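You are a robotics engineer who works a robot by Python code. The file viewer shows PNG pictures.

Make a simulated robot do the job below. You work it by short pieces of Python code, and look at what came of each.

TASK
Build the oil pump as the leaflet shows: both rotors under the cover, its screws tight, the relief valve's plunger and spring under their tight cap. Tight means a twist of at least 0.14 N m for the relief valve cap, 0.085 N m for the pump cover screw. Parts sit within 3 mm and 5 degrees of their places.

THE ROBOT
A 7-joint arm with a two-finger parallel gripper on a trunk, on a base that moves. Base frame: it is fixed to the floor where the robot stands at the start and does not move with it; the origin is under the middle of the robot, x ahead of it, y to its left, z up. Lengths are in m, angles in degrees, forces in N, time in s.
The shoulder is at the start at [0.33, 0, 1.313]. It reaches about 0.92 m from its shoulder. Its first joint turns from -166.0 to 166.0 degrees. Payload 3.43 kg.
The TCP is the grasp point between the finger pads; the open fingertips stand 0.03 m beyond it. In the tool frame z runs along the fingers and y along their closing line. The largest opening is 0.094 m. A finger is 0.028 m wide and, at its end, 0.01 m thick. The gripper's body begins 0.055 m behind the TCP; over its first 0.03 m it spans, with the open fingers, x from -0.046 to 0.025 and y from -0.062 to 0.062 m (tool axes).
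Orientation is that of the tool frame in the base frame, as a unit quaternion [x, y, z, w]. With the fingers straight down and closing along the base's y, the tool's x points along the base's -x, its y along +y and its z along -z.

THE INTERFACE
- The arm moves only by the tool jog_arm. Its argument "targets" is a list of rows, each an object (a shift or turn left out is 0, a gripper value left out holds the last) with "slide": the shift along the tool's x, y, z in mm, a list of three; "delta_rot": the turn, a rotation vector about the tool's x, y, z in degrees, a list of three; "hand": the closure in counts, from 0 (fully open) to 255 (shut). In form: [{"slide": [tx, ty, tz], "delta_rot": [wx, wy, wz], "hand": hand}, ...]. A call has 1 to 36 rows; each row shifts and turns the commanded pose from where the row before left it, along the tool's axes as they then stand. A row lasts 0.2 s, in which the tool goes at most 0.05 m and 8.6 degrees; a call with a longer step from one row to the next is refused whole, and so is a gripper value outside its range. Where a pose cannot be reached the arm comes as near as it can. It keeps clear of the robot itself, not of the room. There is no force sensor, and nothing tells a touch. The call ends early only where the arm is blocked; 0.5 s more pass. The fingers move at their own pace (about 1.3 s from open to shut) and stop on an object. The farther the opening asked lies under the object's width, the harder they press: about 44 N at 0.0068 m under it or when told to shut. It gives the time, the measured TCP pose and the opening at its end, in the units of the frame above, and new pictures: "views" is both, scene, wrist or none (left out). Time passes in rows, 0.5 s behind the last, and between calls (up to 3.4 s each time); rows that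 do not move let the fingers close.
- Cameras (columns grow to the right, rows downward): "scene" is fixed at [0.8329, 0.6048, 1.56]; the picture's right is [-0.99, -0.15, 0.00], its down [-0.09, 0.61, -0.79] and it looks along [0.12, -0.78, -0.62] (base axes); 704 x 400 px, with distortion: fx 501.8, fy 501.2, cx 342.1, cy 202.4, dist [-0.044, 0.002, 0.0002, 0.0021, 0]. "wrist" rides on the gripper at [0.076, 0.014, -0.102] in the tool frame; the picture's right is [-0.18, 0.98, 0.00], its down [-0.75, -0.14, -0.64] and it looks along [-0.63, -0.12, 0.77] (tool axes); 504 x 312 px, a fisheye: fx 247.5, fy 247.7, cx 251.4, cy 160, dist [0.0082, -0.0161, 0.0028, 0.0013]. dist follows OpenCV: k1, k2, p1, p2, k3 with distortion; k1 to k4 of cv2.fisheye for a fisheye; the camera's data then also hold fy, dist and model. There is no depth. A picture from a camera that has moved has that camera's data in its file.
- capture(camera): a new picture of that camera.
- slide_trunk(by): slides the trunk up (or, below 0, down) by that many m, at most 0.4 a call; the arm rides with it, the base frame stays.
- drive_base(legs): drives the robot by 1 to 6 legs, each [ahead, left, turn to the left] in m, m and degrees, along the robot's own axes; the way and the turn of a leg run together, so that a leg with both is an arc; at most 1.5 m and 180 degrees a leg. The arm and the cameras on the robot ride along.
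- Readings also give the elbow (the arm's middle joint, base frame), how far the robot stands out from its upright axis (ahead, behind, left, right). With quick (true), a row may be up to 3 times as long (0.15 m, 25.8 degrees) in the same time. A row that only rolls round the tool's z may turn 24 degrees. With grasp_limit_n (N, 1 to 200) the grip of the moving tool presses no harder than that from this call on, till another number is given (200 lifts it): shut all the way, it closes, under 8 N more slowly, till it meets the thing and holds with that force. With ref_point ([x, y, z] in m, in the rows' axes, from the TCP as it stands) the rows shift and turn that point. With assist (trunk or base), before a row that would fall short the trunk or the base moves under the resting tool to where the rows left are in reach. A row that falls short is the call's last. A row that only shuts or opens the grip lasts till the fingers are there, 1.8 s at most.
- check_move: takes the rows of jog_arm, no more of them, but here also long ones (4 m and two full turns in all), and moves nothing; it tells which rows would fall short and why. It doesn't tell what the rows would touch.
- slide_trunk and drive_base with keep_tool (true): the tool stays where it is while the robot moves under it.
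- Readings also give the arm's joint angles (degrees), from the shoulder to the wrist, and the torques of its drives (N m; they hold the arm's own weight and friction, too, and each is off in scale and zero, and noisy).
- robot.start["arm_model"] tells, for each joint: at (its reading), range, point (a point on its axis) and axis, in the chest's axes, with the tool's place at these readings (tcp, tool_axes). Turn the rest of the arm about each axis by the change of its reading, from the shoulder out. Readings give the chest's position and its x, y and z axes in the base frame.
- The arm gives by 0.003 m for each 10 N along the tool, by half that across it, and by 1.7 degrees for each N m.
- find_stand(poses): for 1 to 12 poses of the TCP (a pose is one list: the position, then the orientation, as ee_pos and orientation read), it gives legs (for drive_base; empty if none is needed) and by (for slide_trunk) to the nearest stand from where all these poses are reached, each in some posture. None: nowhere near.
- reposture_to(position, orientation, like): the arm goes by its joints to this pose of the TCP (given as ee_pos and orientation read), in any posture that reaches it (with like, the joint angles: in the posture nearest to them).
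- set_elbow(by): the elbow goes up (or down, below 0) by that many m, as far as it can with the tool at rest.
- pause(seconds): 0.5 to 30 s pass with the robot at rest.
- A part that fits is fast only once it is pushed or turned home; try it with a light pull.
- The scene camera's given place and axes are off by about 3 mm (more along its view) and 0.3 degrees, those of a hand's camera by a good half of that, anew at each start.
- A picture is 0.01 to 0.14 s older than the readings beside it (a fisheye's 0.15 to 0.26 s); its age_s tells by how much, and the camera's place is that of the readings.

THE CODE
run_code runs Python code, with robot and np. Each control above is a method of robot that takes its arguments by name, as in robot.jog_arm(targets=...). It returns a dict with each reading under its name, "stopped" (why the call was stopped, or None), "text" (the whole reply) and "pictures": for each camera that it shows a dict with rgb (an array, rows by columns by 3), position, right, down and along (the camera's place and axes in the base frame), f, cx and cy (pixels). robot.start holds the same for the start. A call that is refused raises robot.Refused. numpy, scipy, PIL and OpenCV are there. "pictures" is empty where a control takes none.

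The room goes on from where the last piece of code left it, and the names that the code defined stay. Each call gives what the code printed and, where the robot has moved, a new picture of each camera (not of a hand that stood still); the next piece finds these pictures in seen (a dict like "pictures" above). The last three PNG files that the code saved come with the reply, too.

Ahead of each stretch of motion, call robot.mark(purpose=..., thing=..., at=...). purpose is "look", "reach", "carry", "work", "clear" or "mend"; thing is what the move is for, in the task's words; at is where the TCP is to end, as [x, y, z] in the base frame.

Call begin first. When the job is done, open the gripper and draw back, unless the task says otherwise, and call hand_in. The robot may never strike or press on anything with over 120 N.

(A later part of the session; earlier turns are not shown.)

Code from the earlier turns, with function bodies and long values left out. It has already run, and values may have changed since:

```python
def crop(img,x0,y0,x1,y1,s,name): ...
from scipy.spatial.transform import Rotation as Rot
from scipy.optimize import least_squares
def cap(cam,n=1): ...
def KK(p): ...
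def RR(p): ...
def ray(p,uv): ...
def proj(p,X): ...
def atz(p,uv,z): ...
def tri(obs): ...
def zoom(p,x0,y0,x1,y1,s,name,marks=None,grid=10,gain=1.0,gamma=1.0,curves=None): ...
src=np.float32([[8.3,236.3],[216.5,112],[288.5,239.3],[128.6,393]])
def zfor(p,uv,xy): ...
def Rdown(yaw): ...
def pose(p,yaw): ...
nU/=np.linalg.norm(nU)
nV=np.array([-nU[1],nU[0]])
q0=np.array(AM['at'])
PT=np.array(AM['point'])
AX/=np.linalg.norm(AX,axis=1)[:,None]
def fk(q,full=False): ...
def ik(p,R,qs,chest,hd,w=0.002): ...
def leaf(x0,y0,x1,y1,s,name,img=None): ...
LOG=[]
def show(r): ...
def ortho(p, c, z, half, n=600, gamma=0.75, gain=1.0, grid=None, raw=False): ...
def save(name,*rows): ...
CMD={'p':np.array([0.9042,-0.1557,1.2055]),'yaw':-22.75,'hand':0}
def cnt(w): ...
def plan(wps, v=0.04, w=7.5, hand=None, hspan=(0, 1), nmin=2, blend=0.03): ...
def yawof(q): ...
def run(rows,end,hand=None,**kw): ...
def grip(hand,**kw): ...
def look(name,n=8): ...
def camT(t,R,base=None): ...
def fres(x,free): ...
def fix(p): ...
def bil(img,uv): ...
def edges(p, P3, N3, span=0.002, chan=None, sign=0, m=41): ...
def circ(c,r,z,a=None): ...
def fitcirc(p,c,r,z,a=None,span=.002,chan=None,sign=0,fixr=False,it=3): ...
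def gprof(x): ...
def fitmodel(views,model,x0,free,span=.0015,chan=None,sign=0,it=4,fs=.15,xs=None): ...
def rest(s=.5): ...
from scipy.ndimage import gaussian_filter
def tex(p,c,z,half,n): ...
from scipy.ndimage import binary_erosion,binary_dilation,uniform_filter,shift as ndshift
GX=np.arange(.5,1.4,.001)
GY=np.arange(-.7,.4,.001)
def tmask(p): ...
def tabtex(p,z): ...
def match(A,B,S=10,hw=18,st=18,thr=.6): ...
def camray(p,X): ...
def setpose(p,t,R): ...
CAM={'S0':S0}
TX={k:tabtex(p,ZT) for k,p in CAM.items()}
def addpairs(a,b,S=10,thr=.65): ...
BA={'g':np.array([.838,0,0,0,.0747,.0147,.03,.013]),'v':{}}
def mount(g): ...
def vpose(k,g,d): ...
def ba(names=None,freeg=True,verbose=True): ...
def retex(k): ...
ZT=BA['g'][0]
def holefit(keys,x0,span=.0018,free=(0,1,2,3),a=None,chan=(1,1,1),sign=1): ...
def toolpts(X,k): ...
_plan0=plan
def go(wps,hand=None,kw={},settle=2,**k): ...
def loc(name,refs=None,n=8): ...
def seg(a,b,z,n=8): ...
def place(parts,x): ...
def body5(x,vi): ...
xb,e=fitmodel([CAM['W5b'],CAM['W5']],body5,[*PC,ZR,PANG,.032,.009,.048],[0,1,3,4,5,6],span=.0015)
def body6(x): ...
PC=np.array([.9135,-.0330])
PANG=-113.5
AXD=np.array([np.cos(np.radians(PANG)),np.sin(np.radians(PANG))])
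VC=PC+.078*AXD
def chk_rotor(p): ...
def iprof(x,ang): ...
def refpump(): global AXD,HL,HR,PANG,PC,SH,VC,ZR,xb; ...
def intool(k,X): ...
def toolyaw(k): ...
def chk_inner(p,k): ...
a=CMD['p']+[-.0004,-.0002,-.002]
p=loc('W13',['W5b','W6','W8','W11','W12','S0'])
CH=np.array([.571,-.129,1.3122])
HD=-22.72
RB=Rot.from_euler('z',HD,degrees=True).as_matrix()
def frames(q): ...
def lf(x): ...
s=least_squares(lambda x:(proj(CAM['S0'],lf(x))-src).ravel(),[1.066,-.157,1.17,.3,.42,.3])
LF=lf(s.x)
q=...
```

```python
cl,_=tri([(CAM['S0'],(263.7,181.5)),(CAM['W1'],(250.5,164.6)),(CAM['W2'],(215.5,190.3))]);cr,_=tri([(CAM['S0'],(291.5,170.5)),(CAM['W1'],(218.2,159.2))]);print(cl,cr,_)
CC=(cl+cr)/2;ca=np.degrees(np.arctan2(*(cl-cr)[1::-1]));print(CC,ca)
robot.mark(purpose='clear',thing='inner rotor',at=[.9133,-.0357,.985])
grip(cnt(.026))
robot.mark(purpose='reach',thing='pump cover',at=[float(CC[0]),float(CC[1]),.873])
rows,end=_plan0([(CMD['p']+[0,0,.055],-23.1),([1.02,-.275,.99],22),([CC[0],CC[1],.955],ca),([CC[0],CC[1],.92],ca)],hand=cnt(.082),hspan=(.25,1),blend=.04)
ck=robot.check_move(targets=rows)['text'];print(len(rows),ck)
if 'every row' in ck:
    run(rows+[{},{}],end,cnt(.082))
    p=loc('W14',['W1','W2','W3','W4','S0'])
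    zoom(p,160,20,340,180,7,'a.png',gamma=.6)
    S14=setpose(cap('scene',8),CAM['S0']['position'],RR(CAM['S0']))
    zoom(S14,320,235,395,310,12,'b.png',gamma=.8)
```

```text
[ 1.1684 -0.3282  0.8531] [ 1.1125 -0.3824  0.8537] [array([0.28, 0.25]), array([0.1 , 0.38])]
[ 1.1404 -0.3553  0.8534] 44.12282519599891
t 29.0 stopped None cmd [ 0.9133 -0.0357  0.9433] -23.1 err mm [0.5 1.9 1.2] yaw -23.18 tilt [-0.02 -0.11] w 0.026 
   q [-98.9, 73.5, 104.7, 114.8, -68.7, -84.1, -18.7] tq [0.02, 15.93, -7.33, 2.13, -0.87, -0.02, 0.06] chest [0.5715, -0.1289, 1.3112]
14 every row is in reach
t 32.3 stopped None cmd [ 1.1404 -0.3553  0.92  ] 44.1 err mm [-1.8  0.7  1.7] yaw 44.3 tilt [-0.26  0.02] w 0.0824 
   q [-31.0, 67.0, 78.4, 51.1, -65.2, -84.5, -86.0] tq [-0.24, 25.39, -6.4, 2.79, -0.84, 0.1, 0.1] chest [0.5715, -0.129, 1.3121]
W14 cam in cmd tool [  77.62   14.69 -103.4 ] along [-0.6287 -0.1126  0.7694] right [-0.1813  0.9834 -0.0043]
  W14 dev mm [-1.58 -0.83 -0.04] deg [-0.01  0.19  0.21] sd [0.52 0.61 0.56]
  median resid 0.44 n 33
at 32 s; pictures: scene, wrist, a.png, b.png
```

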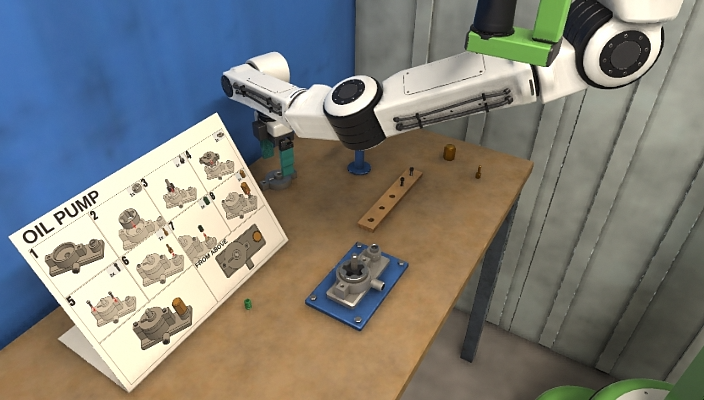

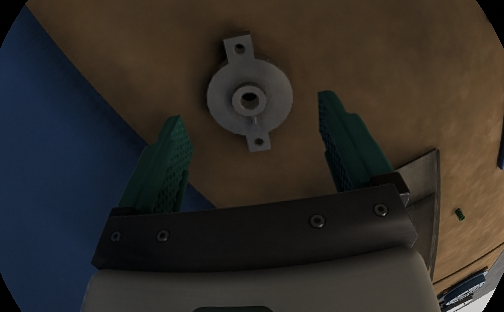

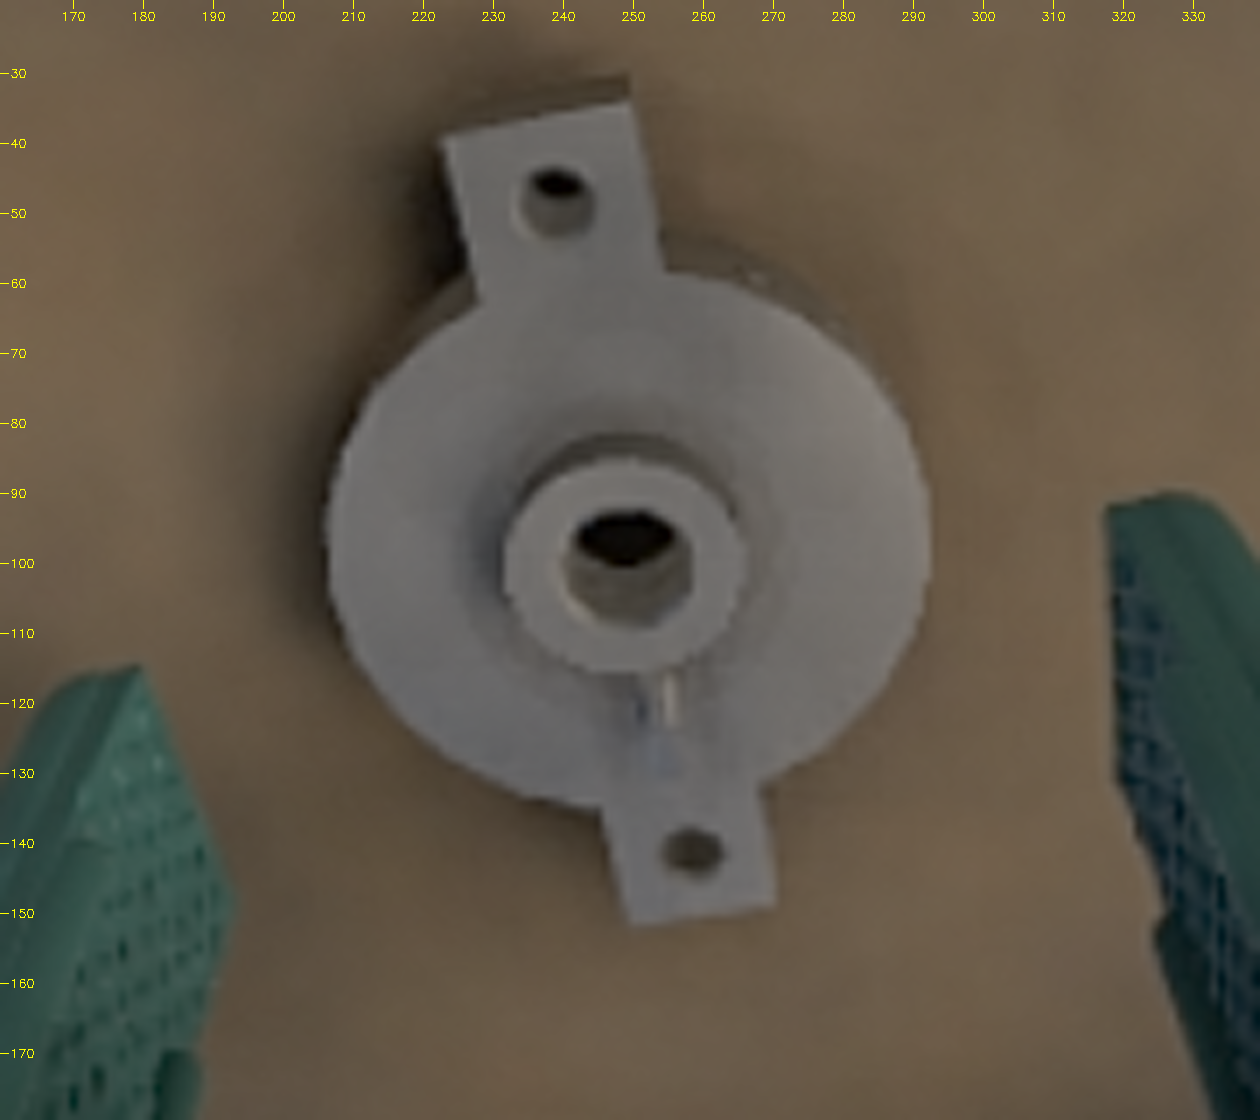

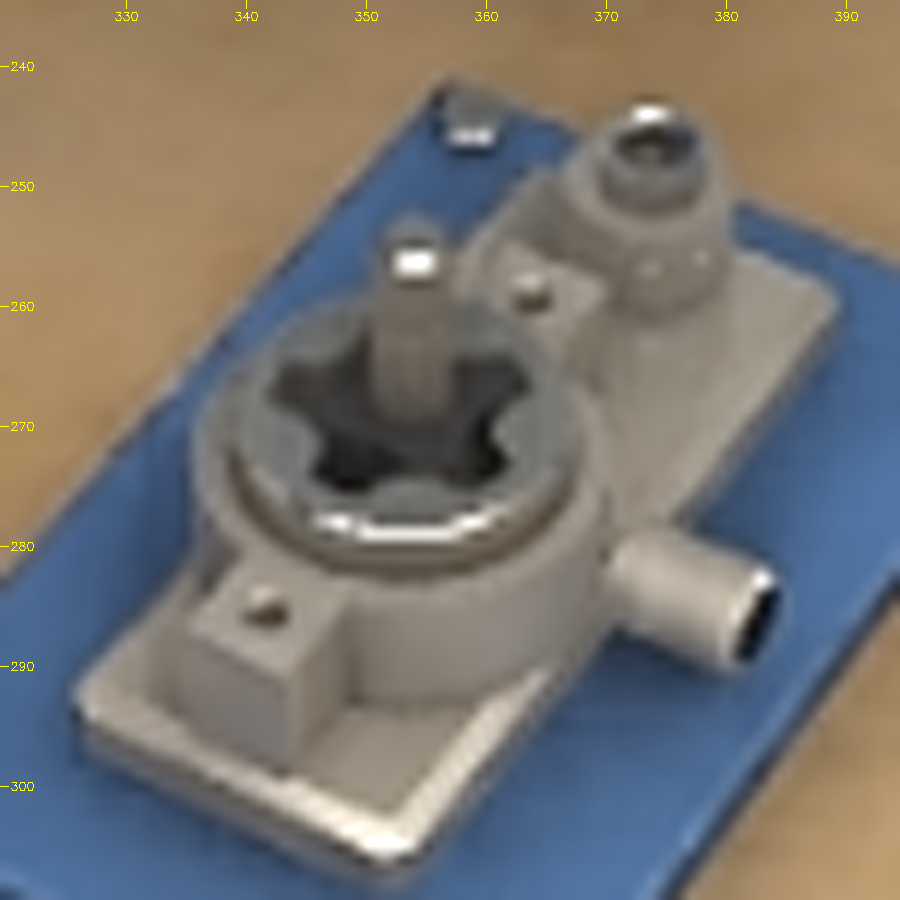

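```python
def cover(x):
    ps=[circ((0,0),.032,0,np.r_[np.arange(22,159,4),np.arange(-158,-21,4)]),circ((.039,0),x[4],0,np.arange(0,360,20)),circ((-.039,0),x[4],0,np.arange(0,360,20))]
    for s in(-1,1):
        ps+=[seg((s*.033,.009),(s*.046,.009),0),seg((s*.033,-.009),(s*.046,-.009),0),seg((s*.048,-.007),(s*.048,.007),0)]
    return place(ps,x)
p=CAM['W14']
xc,e=fitmodel([p],cover,[*CC,ca-180,.0034],range(5),span=.002);print(xc,e,intool('W14',xc[:3]),xc[3]+180-toolyaw('W14'))
cdir=np.array([np.cos(np.radians(xc[3])),np.sin(np.radians(xc[3]))])
for z in (.858,.859,.86,.861):
    h,e=holefit(['W14'],[*(xc[:2]+.003*cdir),z,.0115],span=.0015,free=(0,1,3),sign=0);h2,e2=holefit(['W14'],[*(xc[:2]+.003*cdir),z,.0066],span=.0012,free=(0,1,3),sign=1)
    print(z,(h[:2]-xc[:2])@cdir,h[3],e,(h2[:2]-xc[:2])@cdir,h2[3],e2)
bz,e=fitmodel([p],lambda x:place([seg((.048,-.007),(.048,.007),0),circ((0,0),.032,0,np.r_[np.arange(22,45,3),np.arange(-45,-21,3)])],x),np.r_[xc[:2],ZT,xc[3]],[2],span=.0015,chan=(1,1,1),sign=0);print(bz,e)
zoom(p,190,20,310,160,8,'a.png',gamma=.6,curves=[proj(p,cover(xc)[0]),proj(p,cover(np.r_[bz,.0034])[0])])
```

```text
[   1.1423   -0.3546    0.8518 -135.5956    0.0037] 0.23314614669615308 [-0.0037 -0.0015  0.0681] 0.07368097975702881
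0.858 0.001797610791823709 0.012175384780674797 0.20411121708968927 0.0019087144570456463 0.006724433371017336 0.23736172032155164
0.859 0.0022923289112588645 0.012088945612775133 0.20767547975494965 0.0023897707263417674 0.006686302613008564 0.23714795233246128
0.86 0.002751024772870645 0.012009324641653881 0.18189037614799 0.002867858380453836 0.006638154108422264 0.2211635537694026
0.861 0.00323655042174999 0.011944867366742924 0.19067818857762633 0.0033309290371072654 0.006601978172555042 0.251754697602106
[   1.1423   -0.3546    0.8345 -135.5956] 0.2384478103704179
at 32 s; pictures: a.png
```

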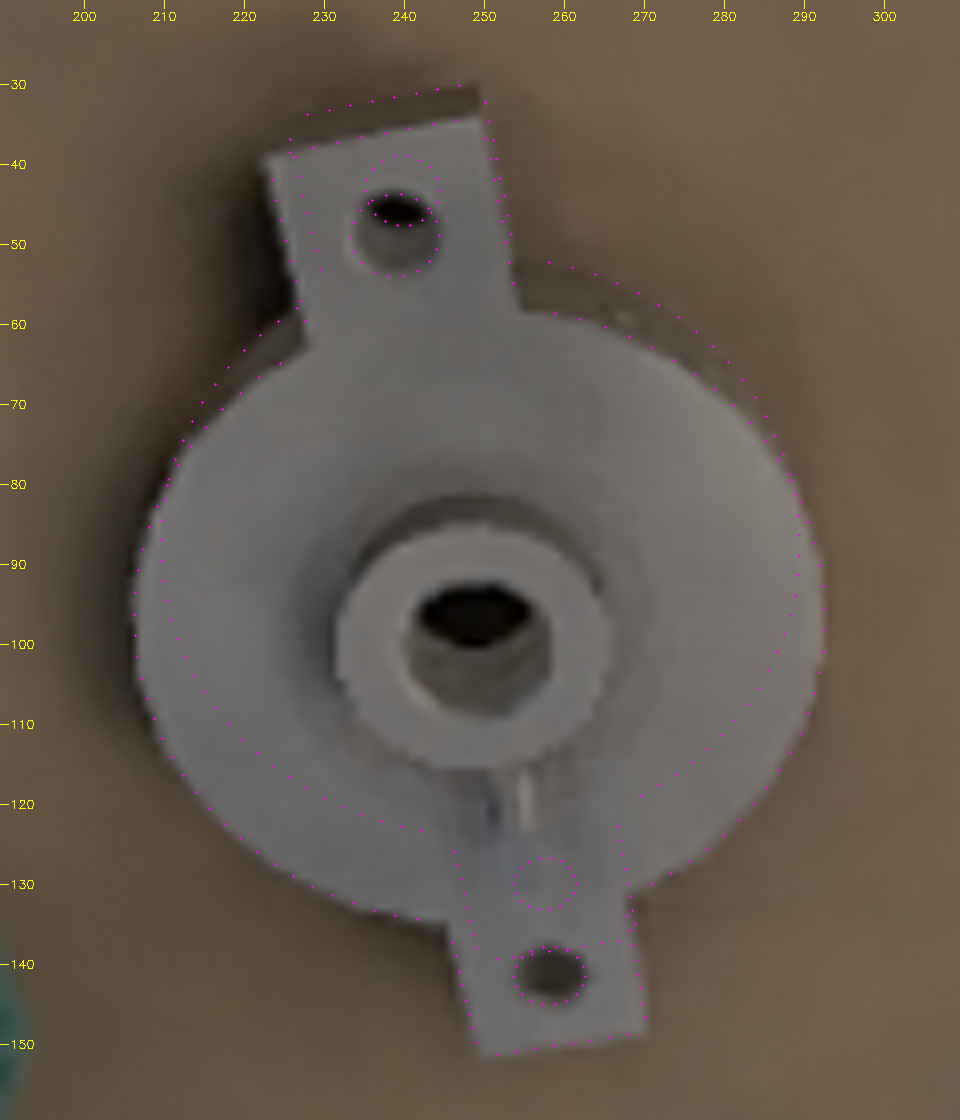

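```python
d=Rdown(CMD['yaw']).apply([-.0035,-.0015,0])
go([(CMD['p']+d+[0,0,-.025],44.2),(CMD['p']+d+[0,0,-.0462],44.2)],v=.02,blend=.01)
grip(255)
p=look('W15');BA['v']['W15']=BA['v']['W14'].copy();CAM['W15']=setpose(p,*vpose('W15',BA['g'],BA['v']['W15']));retex('W15');p=CAM['W15']
def cover2(x):
    ps=[circ((0,0),.032,0,np.r_[np.arange(22,60,4),np.arange(130,159,4),np.arange(-158,-130,4),np.arange(-60,-21,4)]),circ((.039,0),.0037,0,np.arange(0,360,20)),circ((-.039,0),.0037,0,np.arange(0,360,20))]
    for s in(-1,1):
        ps+=[seg((s*.033,.009),(s*.046,.009),0),seg((s*.033,-.009),(s*.046,-.009),0),seg((s*.048,-.007),(s*.048,.007),0)]
    return place(ps,x)
xc2,e=fitmodel([p],cover2,xc[:4],range(4),span=.002);COFF=intool('W15',xc2[:3]);CANG=xc2[3]+180-toolyaw('W15');print(xc2,e,COFF,CANG)
zoom(p,170,30,330,190,7,'a.png',gamma=.6,curves=[proj(p,cover2(xc2)[0])])
```

```text
t 33.6 stopped None cmd [ 1.144  -0.3539  0.8738] 44.2 err mm [0.3 0.  0.3] yaw 44.16 tilt [0. 0.] w 0.0824 
   q [-28.0, 64.7, 79.3, 42.8, -65.2, -78.7, -81.9] tq [-0.06, 24.65, -5.35, 2.57, -0.83, -0.06, 0.02] chest [0.5715, -0.129, 1.3124]
t 34.9 stopped None cmd [ 1.144  -0.3539  0.8738] 44.2 err mm [0.9 0.3 1.3] yaw 44.16 tilt [-0.15  0.06] w 0.0636 
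   q [-28.1, 64.7, 79.3, 43.1, -65.1, -78.8, -82.1] tq [-0.05, 24.65, -5.59, 2.23, -0.92, 0.06, 0.1] chest [0.5715, -0.129, 1.3124]
W15 cam in cmd tool [  76.05   13.89 -105.  ] along [-0.6285 -0.1157  0.7692] right [-0.1829  0.9831 -0.0016]
[   1.1417   -0.3556    0.8516 -135.2859] 0.3367894970227507 [ 0.001  -0.0002  0.0222] 0.3062220232115749
at 35 s; pictures: scene, wrist, a.png
```

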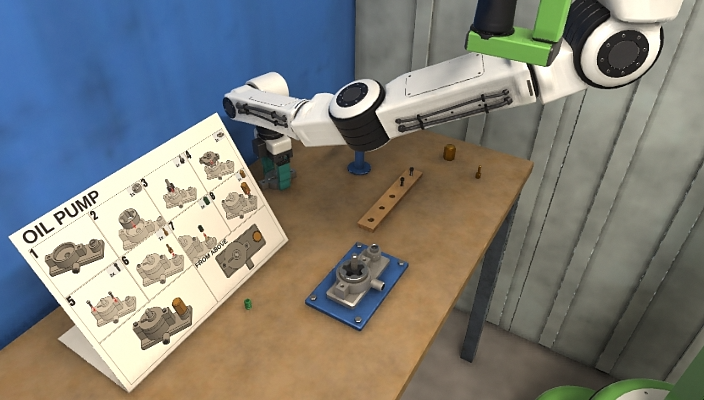

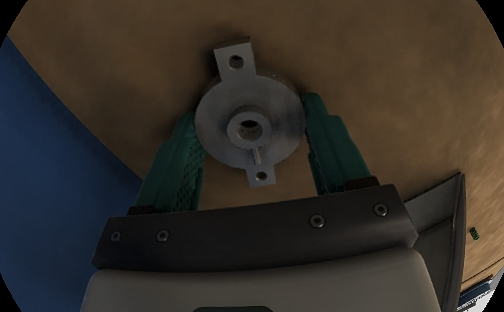

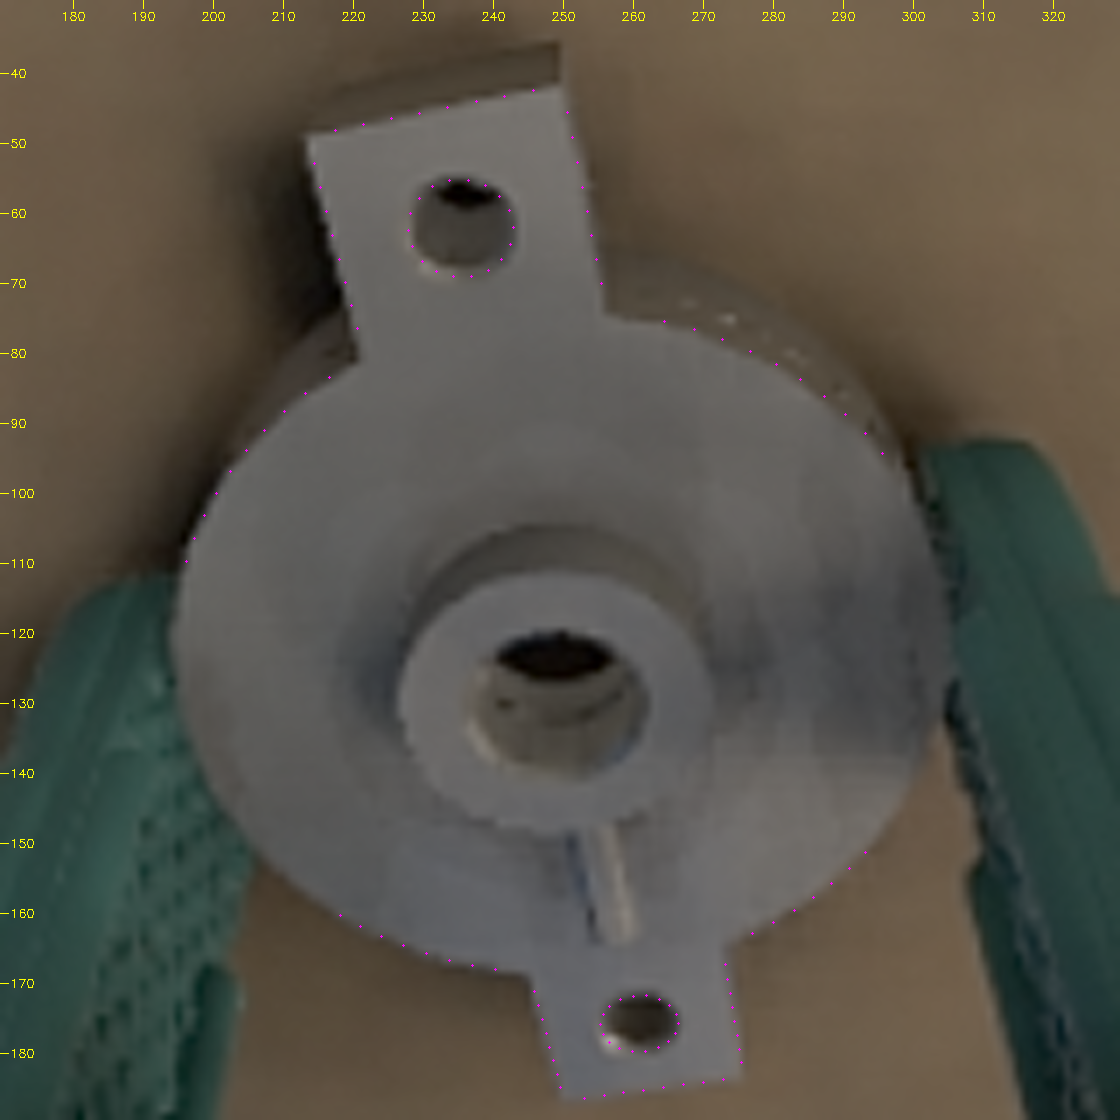

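```python
yw=PANG+180-CANG;tg=np.r_[PC,.925+.017]-Rdown(yw).apply(COFF);print(tg,yw)
robot.mark(purpose='carry',thing='pump cover',at=[float(tg[0]),float(tg[1]),float(tg[2]-.038)])
p0=CMD['p'].copy()
rows,end=_plan0([([p0[0],p0[1],.975],44.2),([1.01,-.24,1.0],55),(tg+[0,0,.042],yw),(tg,yw)],blend=.03,v=.037)
ck=robot.check_move(targets=rows)['text'];print(len(rows),ck)
if 'every row' in ck:
    run(rows+[{},{}],end)
    p=loc('W16',['W5b','W6','W9','W11','W1','S0','W0'])
    t,Rm=mount(BA['g']);Cc=p['position']+(RR(p)@Rm.T)@(COFF-t)
    xc3,e=fitmodel([p],cover2,[*Cc,toolyaw('W16')+CANG-180],[0,1,3],span=.001);print(Cc,xc3,e,PC,PANG)
    zoom(p,170,0,330,190,6,'a.png',gamma=.7,curves=[proj(p,body5(xb,0)[0]),proj(p,circ(VC,.0064,.8886)[0])])
```

```text
[ 0.9143 -0.0325  0.9642] 66.16916915802285
16 every row is in reach
t 38.6 stopped None cmd [ 0.9143 -0.0325  0.9642] 66.2 err mm [-1.4 -1.  -0.3] yaw 66.17 tilt [-0.22  0.13] w 0.0636 
   q [-100.8, 67.8, 97.8, 116.4, -66.7, -93.5, -105.2] tq [0.06, 15.95, -7.96, 2.84, -0.98, 0.06, 0.05] chest [0.5712, -0.1292, 1.3111]
W16 cam in cmd tool [  76.3    13.93 -102.32] along [-0.6325 -0.1148  0.766 ] right [-0.1845  0.9828 -0.005 ]
  W16 dev mm [-0.66 -2.75  0.59] deg [-0.07  0.04 -0.36] sd [0.42 0.41 0.33]
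  median resid 0.426 n 66
[ 0.9133 -0.0363  0.9426] [   0.9135   -0.0363    0.9426 -113.8686] 0.25881433205096915 [ 0.914  -0.0335] -113.52460881876557
at 39 s; pictures: scene, wrist, a.png
```

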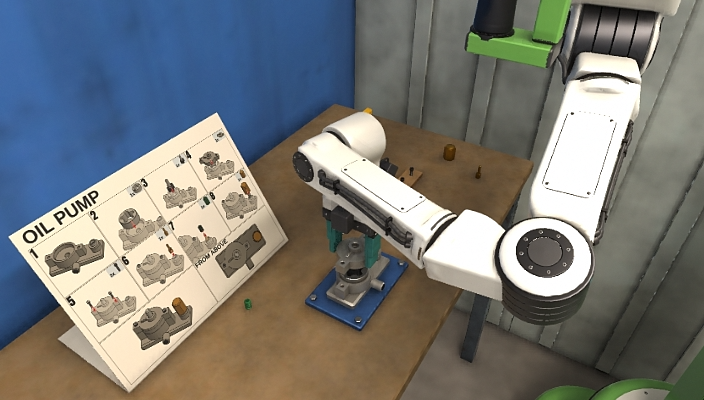

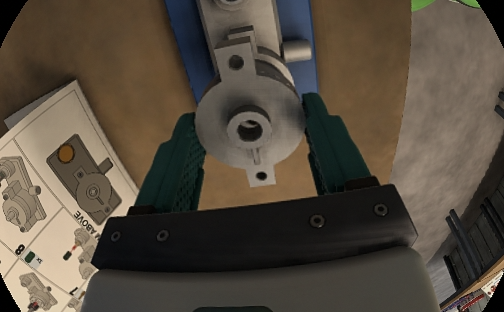

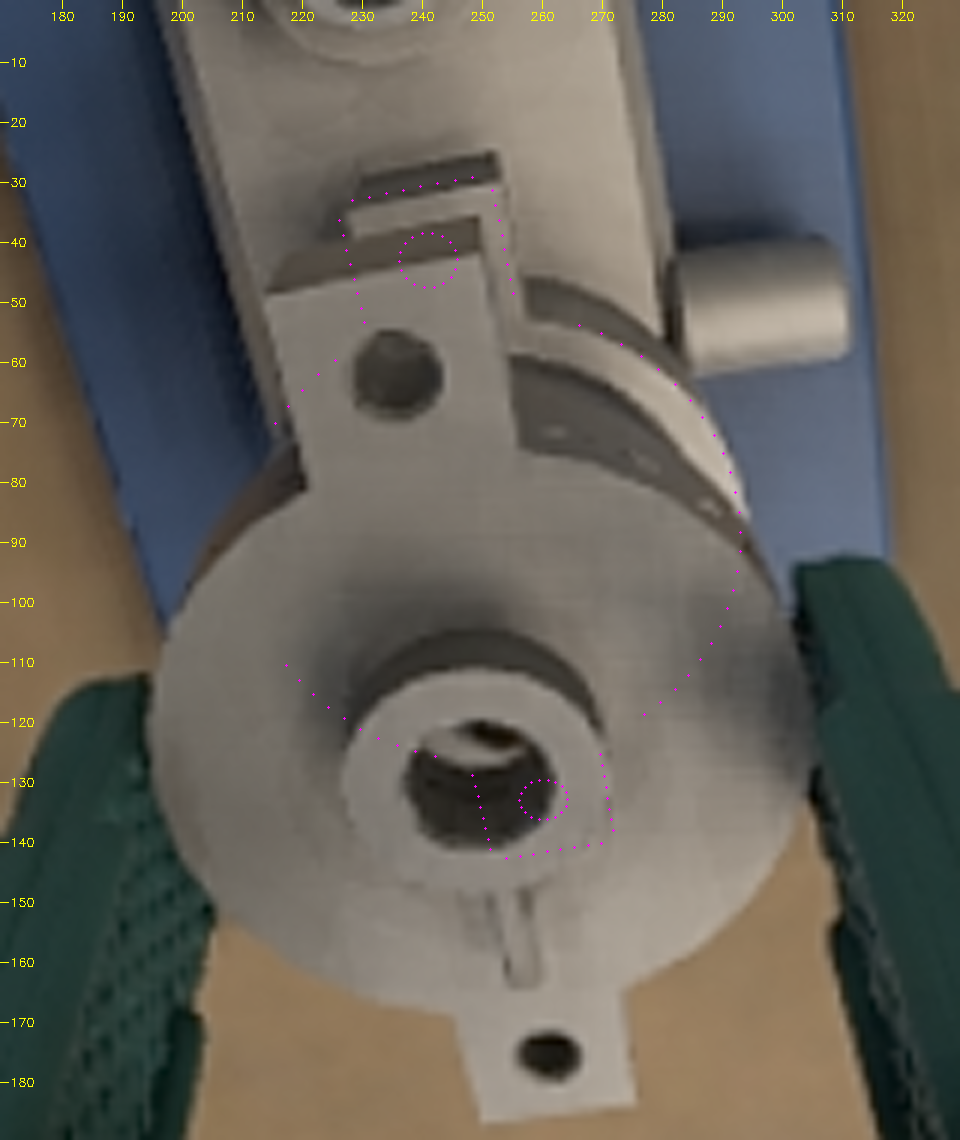

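```python
def freeZ(X):
    U=X[...,:2]@nU;V=X[...,:2]@nV
    return (U>.69)&(U<1.28)&(V>-.29)&(V<.9)&~((abs(U-.925)<.028)&(V>-.11)&(V<.165))&~((U>1.04)&(V>.26))
def tmask(p):
    im=gaussian_filter(p['f32'],(.7,.7,0))+1;rg=im[...,0]/im[...,1];bg=im[...,2]/im[...,1]
    h,w=rg.shape;uu,vv=np.meshgrid(np.arange(0,w,4),np.arange(0,h,4));d=ray(p,np.c_[uu.ravel(),vv.ravel()])
    X=p['position']+d*((ZT-p['position'][2])/d[:,2])[:,None];ok=(freeZ(X)&(d[:,2]<-.4)).reshape(uu.shape)
    a,b=rg[vv,uu],bg[vv,uu];cand=ok&(a>1.13)&(a<1.5)&(b<.84)&(b>.5)
    m0,m1=np.median(a[cand]),np.median(b[cand])
    m=(abs(rg-m0)<.09)&(abs(bg-m1)<.08)&(im.sum(2)>70)
    g=np.log(im.sum(2));gm=np.hypot(*np.gradient(g));m&=gm<.035
    m[:2]=m[-2:]=0;m[:,:2]=m[:,-2:]=0
    return binary_erosion(m,iterations=3)
def reloc(k,refs,S=6,thr=.6):
    CAM[k].pop('mask',None);retex(k);print({a:addpairs(a,k,S,thr) for a in refs if a!=k});ba([k],freeg=False)
reloc('W16',['W5b','W5','W6','W9','W11','W13','W1','S0','W0'])
def txim(k,x0=.7,x1=1.2,y0=-.3,y1=.3):
    a=TX[k][0][int((y0-GY[0])*1000):int((y1-GY[0])*1000),int((x0-GX[0])*1000):int((x1-GX[0])*1000)];return np.clip(128+a*4000,0,255).astype(np.uint8)[::-1]
save('b.png',[txim('W16'),txim('W11'),txim('S0')])
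p=CAM['W16']
def body16(x):
    ps=[circ((0,0),.032,0,np.arange(-70,-20,3)),seg((.048,-.007),(.048,.007),0,14),seg((.034,-.009),(.046,-.009),0,12)]
    return place(ps,x)
print(fitmodel([p],body16,xb,[0,1],span=.0015))
zoom(p,170,0,330,190,6,'a.png',gamma=.7,curves=[proj(p,body5(xb,0)[0]),proj(p,circ(VC,.0064,.8886)[0])])
```

```text
{'W5b': 4, 'W5': 3, 'W6': 12, 'W9': 28, 'W11': 4, 'W13': 4, 'W1': 40, 'S0': 47, 'W0': 23}
  W16 dev mm [-1.07 -3.46  0.96] deg [ 0.03  0.05 -0.42] sd [0.31 0.32 0.22]
  median resid 0.401 n 162
(array([   0.9132,   -0.0327,    0.8872, -113.5246,    0.032 ,    0.009 ,    0.048 ]), np.float64(0.13704897357937373))
at 39 s; pictures: b.png, a.png
```

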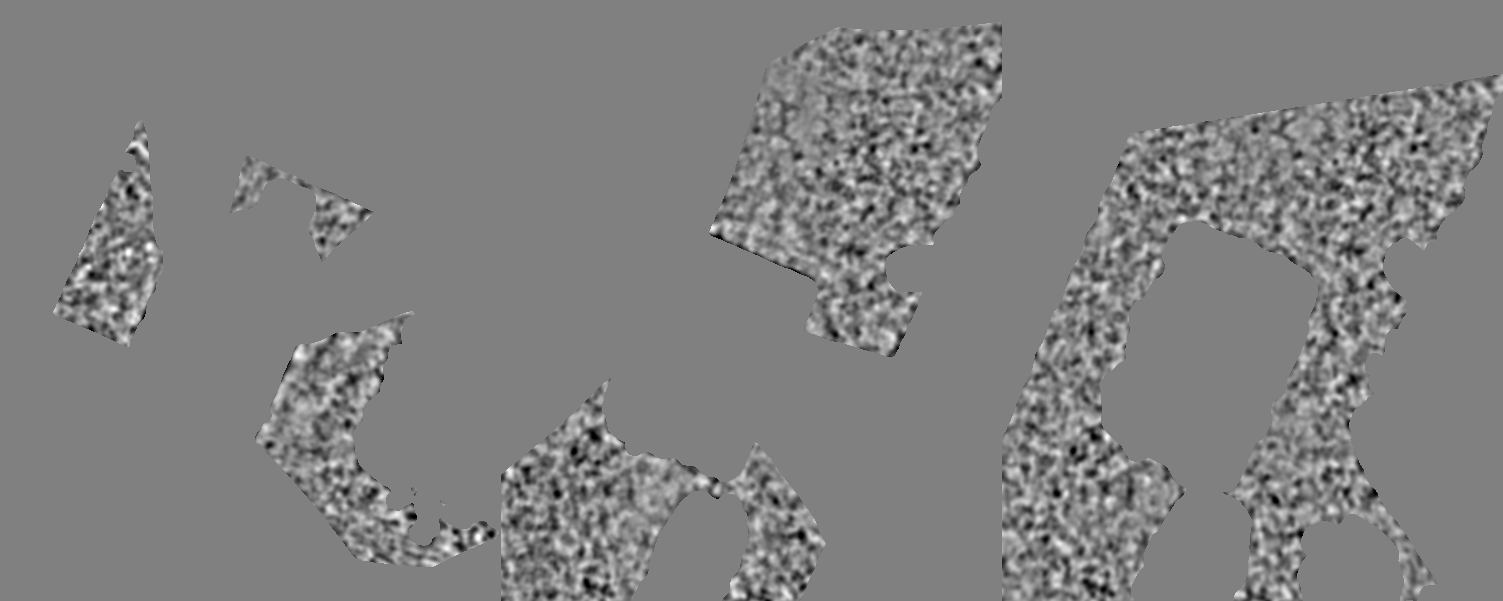

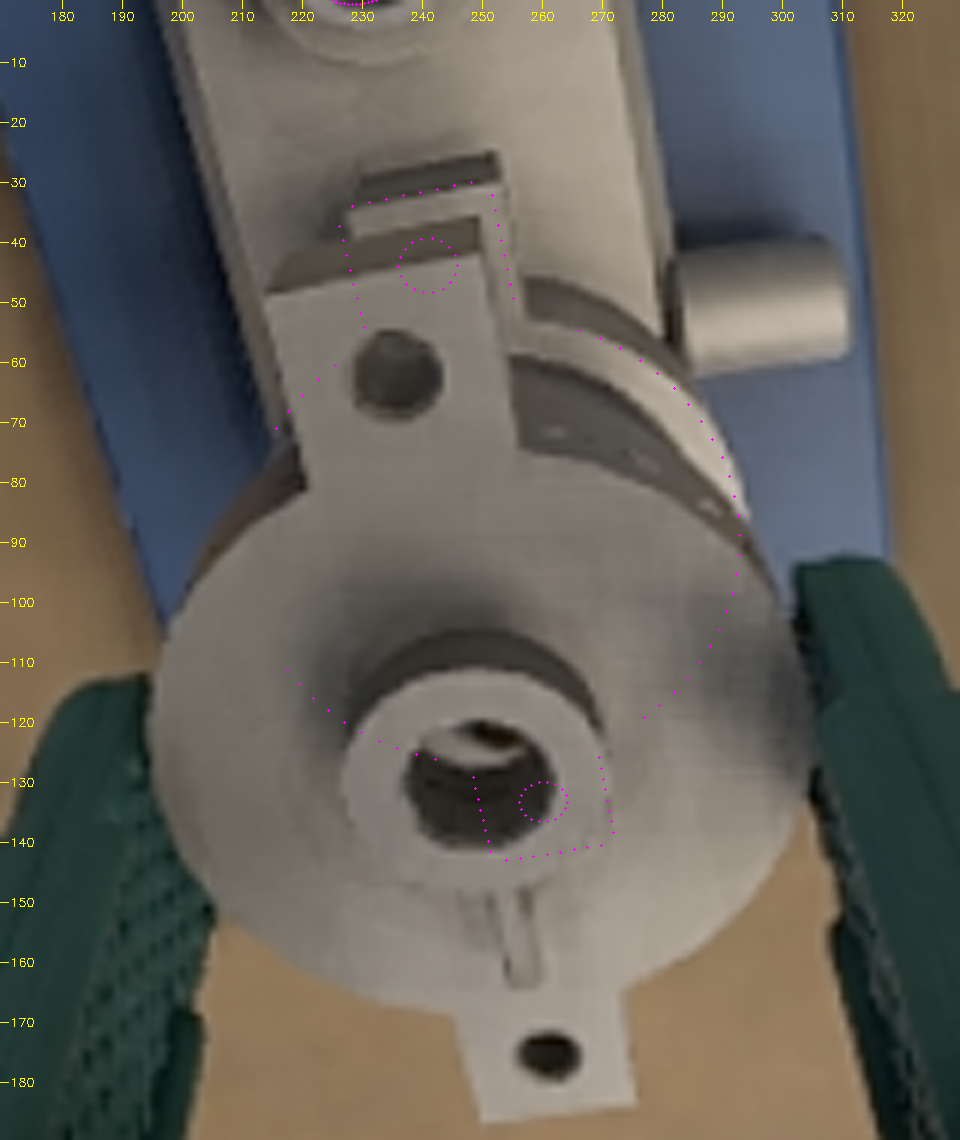

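```python
def chk_cover(k,shaft=True):
    p=CAM[k];t,Rm=mount(BA['g']);Cc=p['position']+(RR(p)@Rm.T)@(COFF-t)
    xc3,e=fitmodel([p],cover2,[*Cc,toolyaw(k)+CANG-180],[0,1,2,3],span=.001)
    xb3,e2=fitmodel([p],body16,xb,[0,1],span=.0015)
    print('cover',xc3,e,'pred',Cc,'body',xb3[:2],e2,'shift',(xb3[:2]-xc3[:2])*1000)
    cd=np.array([np.cos(np.radians(xc3[3])),np.sin(np.radians(xc3[3]))]);sh=xb3[:2]+.003*AXD
    zoom(p,205,20,305,160,8,'a.png',gamma=.7,curves=[proj(p,body16(xb3)[0]),proj(p,circ(sh,.006,.9293)[0][::2]),proj(p,circ(sh,.004,.9315)[0][::2]),proj(p,circ(xc3[:2]+.003*cd,.0066,xc3[2]+.008)[0][::4])])
    return xb3[:2]-xc3[:2],xc3
d,xc3=chk_cover('W16')
import shutil;shutil.copy('a.png','b.png')
go([(CMD['p']+[d[0],d[1],-.002],CMD['yaw']+(PANG-xc3[3]))],v=.004)
p=loc('W17',['W16','W9','W1','S0','W0','W6'])
d,xc3=chk_cover('W17')
```

```text
cover [   0.913    -0.037     0.9431 -113.9492] 0.2392818009567376 pred [ 0.9129 -0.037   0.943 ] body [ 0.9132 -0.0327] 0.13704897357937373 shift [0.1855 4.3289]
t 39.7 stopped None cmd [ 0.9145 -0.0282  0.9622] 66.6 err mm [ 0.9 -0.3  0.9] yaw 66.59 tilt [-0.28  0.22] w 0.0636 
   q [-101.3, 67.7, 97.8, 115.9, -66.6, -93.3, -104.8] tq [0.38, 15.6, -7.62, 2.23, -0.91, -0.04, 0.07] chest [0.5713, -0.1293, 1.3111]
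W17 cam in cmd tool [  76.69   13.28 -103.02] along [-0.6326 -0.1153  0.7658] right [-0.1862  0.9825 -0.0058]
  W17 dev mm [-0.73 -2.57  0.86] deg [ 0.05  0.14 -0.26] sd [0.27 0.23 0.13]
  median resid 0.384 n 194
cover [   0.9135   -0.0318    0.9411 -113.3365] 0.2644173841543829 pred [ 0.9134 -0.0318  0.9409] body [ 0.9136 -0.033 ] 0.10897635027820836 shift [ 0.0803 -1.2459]
at 40 s; pictures: scene, wrist, b.png, a.png
```

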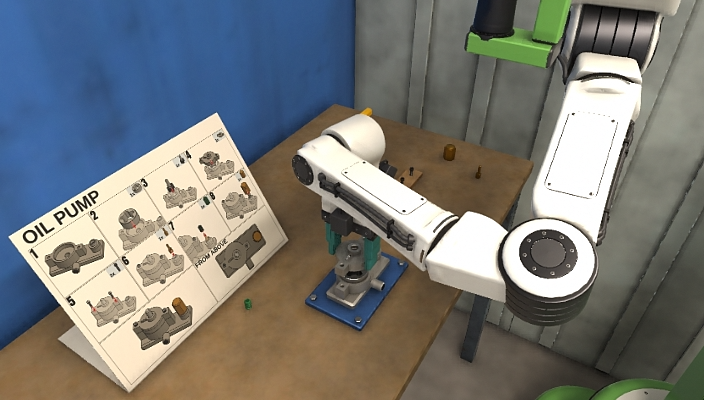

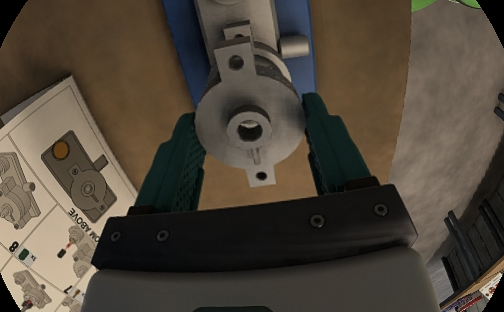

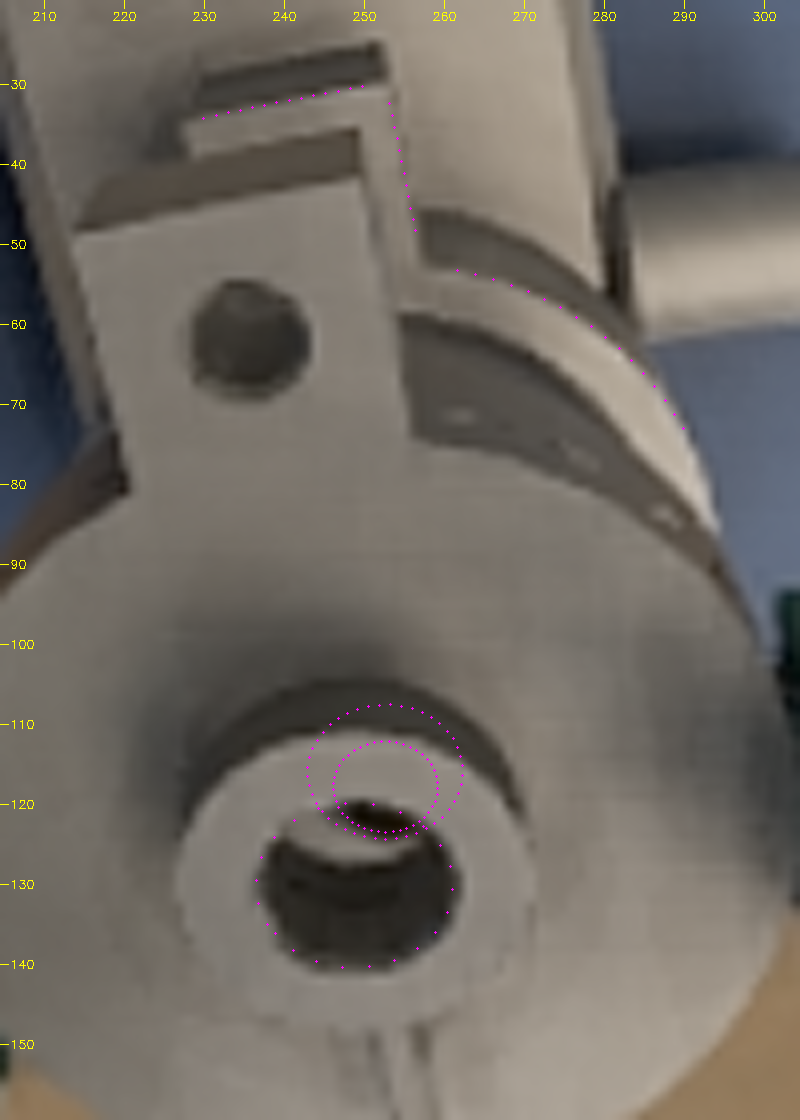

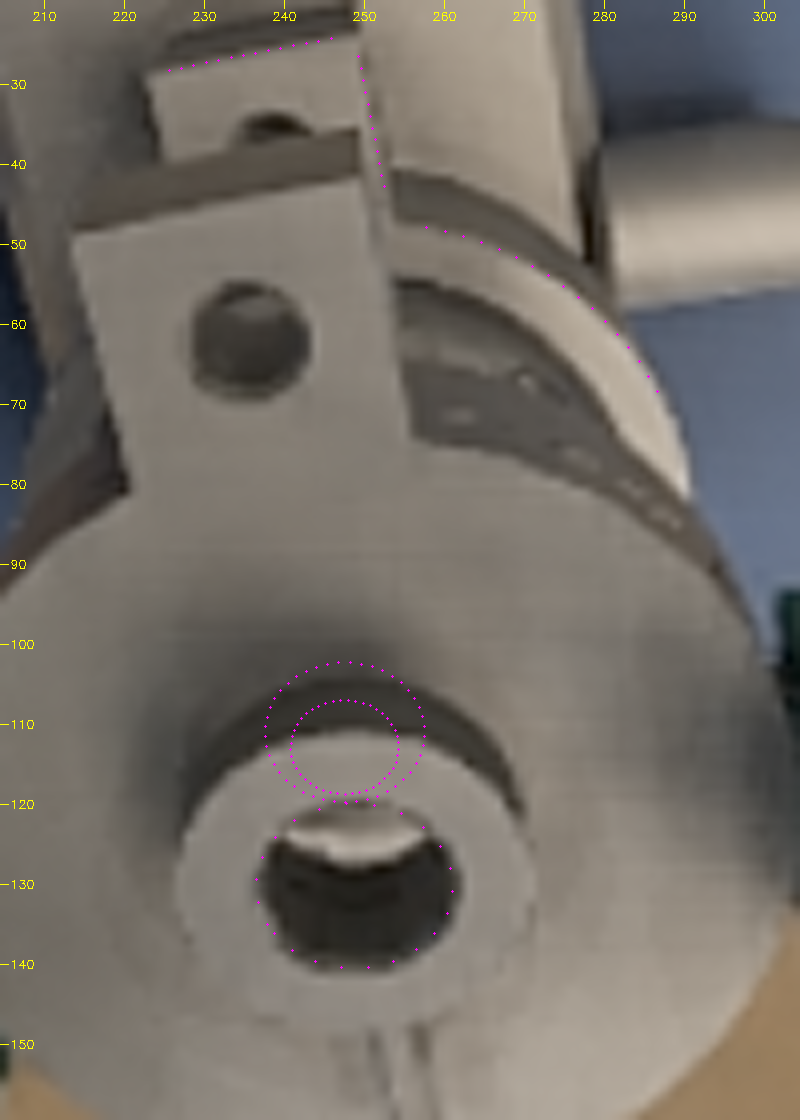

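```python
a=CMD['p']+[.0001,-.0012,-.002]
go([(a,66.5),(a+[0,0,-.021],66.5)],v=.005,blend=.001)
p=loc('W18',['W16','W17','W9','W1','S0','W0'])
d,xc3=chk_cover('W18')
```

```text
t 41.6 stopped None cmd [ 0.9146 -0.0294  0.9392] 66.5 err mm [-0.6 -0.8  0.6] yaw 66.49 tilt [-0.28  0.22] w 0.0636 
   q [-101.7, 65.9, 100.1, 114.3, -64.0, -91.6, -103.7] tq [0.18, 15.11, -7.63, 2.8, -1.02, 0.04, 0.07] chest [0.5713, -0.1293, 1.3111]
W18 cam in cmd tool [  74.84   14.63 -103.12] along [-0.6327 -0.1152  0.7657] right [-0.1837  0.983  -0.0039]
  W18 dev mm [-0.77 -2.5   0.43] deg [ 0.06  0.07 -0.25] sd [0.24 0.17 0.09]
  median resid 0.353 n 237
cover [   0.9136   -0.0329    0.9176 -113.4085] 0.23504141027822784 pred [ 0.9135 -0.0329  0.9174] body [ 0.9132 -0.0326] 0.20902231917085953 shift [-0.3572  0.2899]
at 42 s; pictures: scene, wrist, a.png
```

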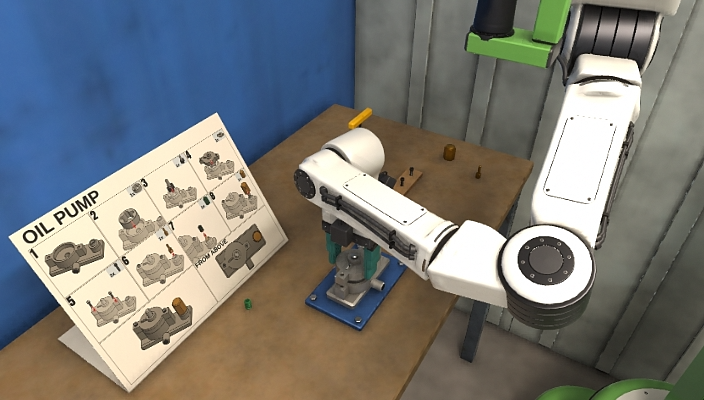

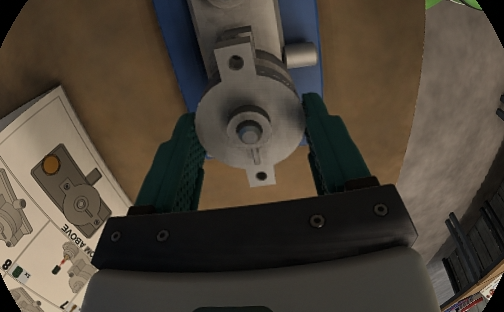

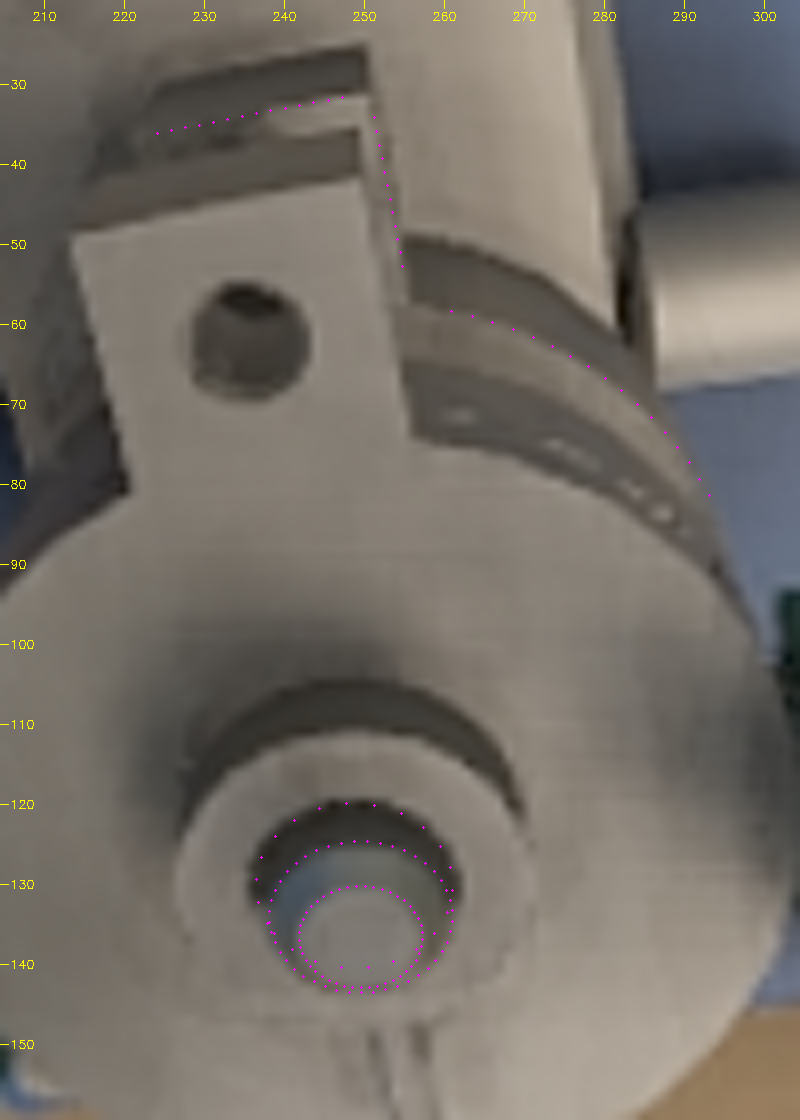

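```python
a=CMD['p']+[-.0002,.0002,-.002]
go([(a,66.4),(a+[0,0,-.0135],66.4)],v=.004,blend=.001)
p=loc('W19',['W16','W17','W18','W9','W1','S0','W0'])
d,xc3=chk_cover('W19')
S19=setpose(cap('scene',8),CAM['S0']['position'],RR(CAM['S0']))
zoom(S19,320,235,395,310,12,'b.png',gamma=.8)
```

```text
t 43.3 stopped None cmd [ 0.9144 -0.0292  0.9237] 66.4 err mm [-1.8  0.2  3.8] yaw 66.49 tilt [-0.22  0.13] w 0.0636 
   q [-102.0, 65.2, 101.8, 113.2, -62.7, -89.9, -103.1] tq [0.16, 13.81, -5.68, 2.03, -0.35, 0.28, 0.07] chest [0.57, -0.1288, 1.3132]
W19 cam in cmd tool [  76.19   14.03 -106.12] along [-0.632  -0.1159  0.7663] right [-0.1827  0.9832 -0.0018]
  W19 dev mm [-0.82 -2.44  2.38] deg [ 0.01 -0.03 -0.12] sd [0.2  0.15 0.08]
  median resid 0.331 n 279
cover [   0.9135   -0.0325    0.9037 -113.3065] 0.2640459454170693 pred [ 0.9133 -0.0327  0.9039] body [ 0.9142 -0.0332] 0.3310591054115637 shift [ 0.701  -0.6335]
at 43 s; pictures: scene, wrist, a.png, b.png
```

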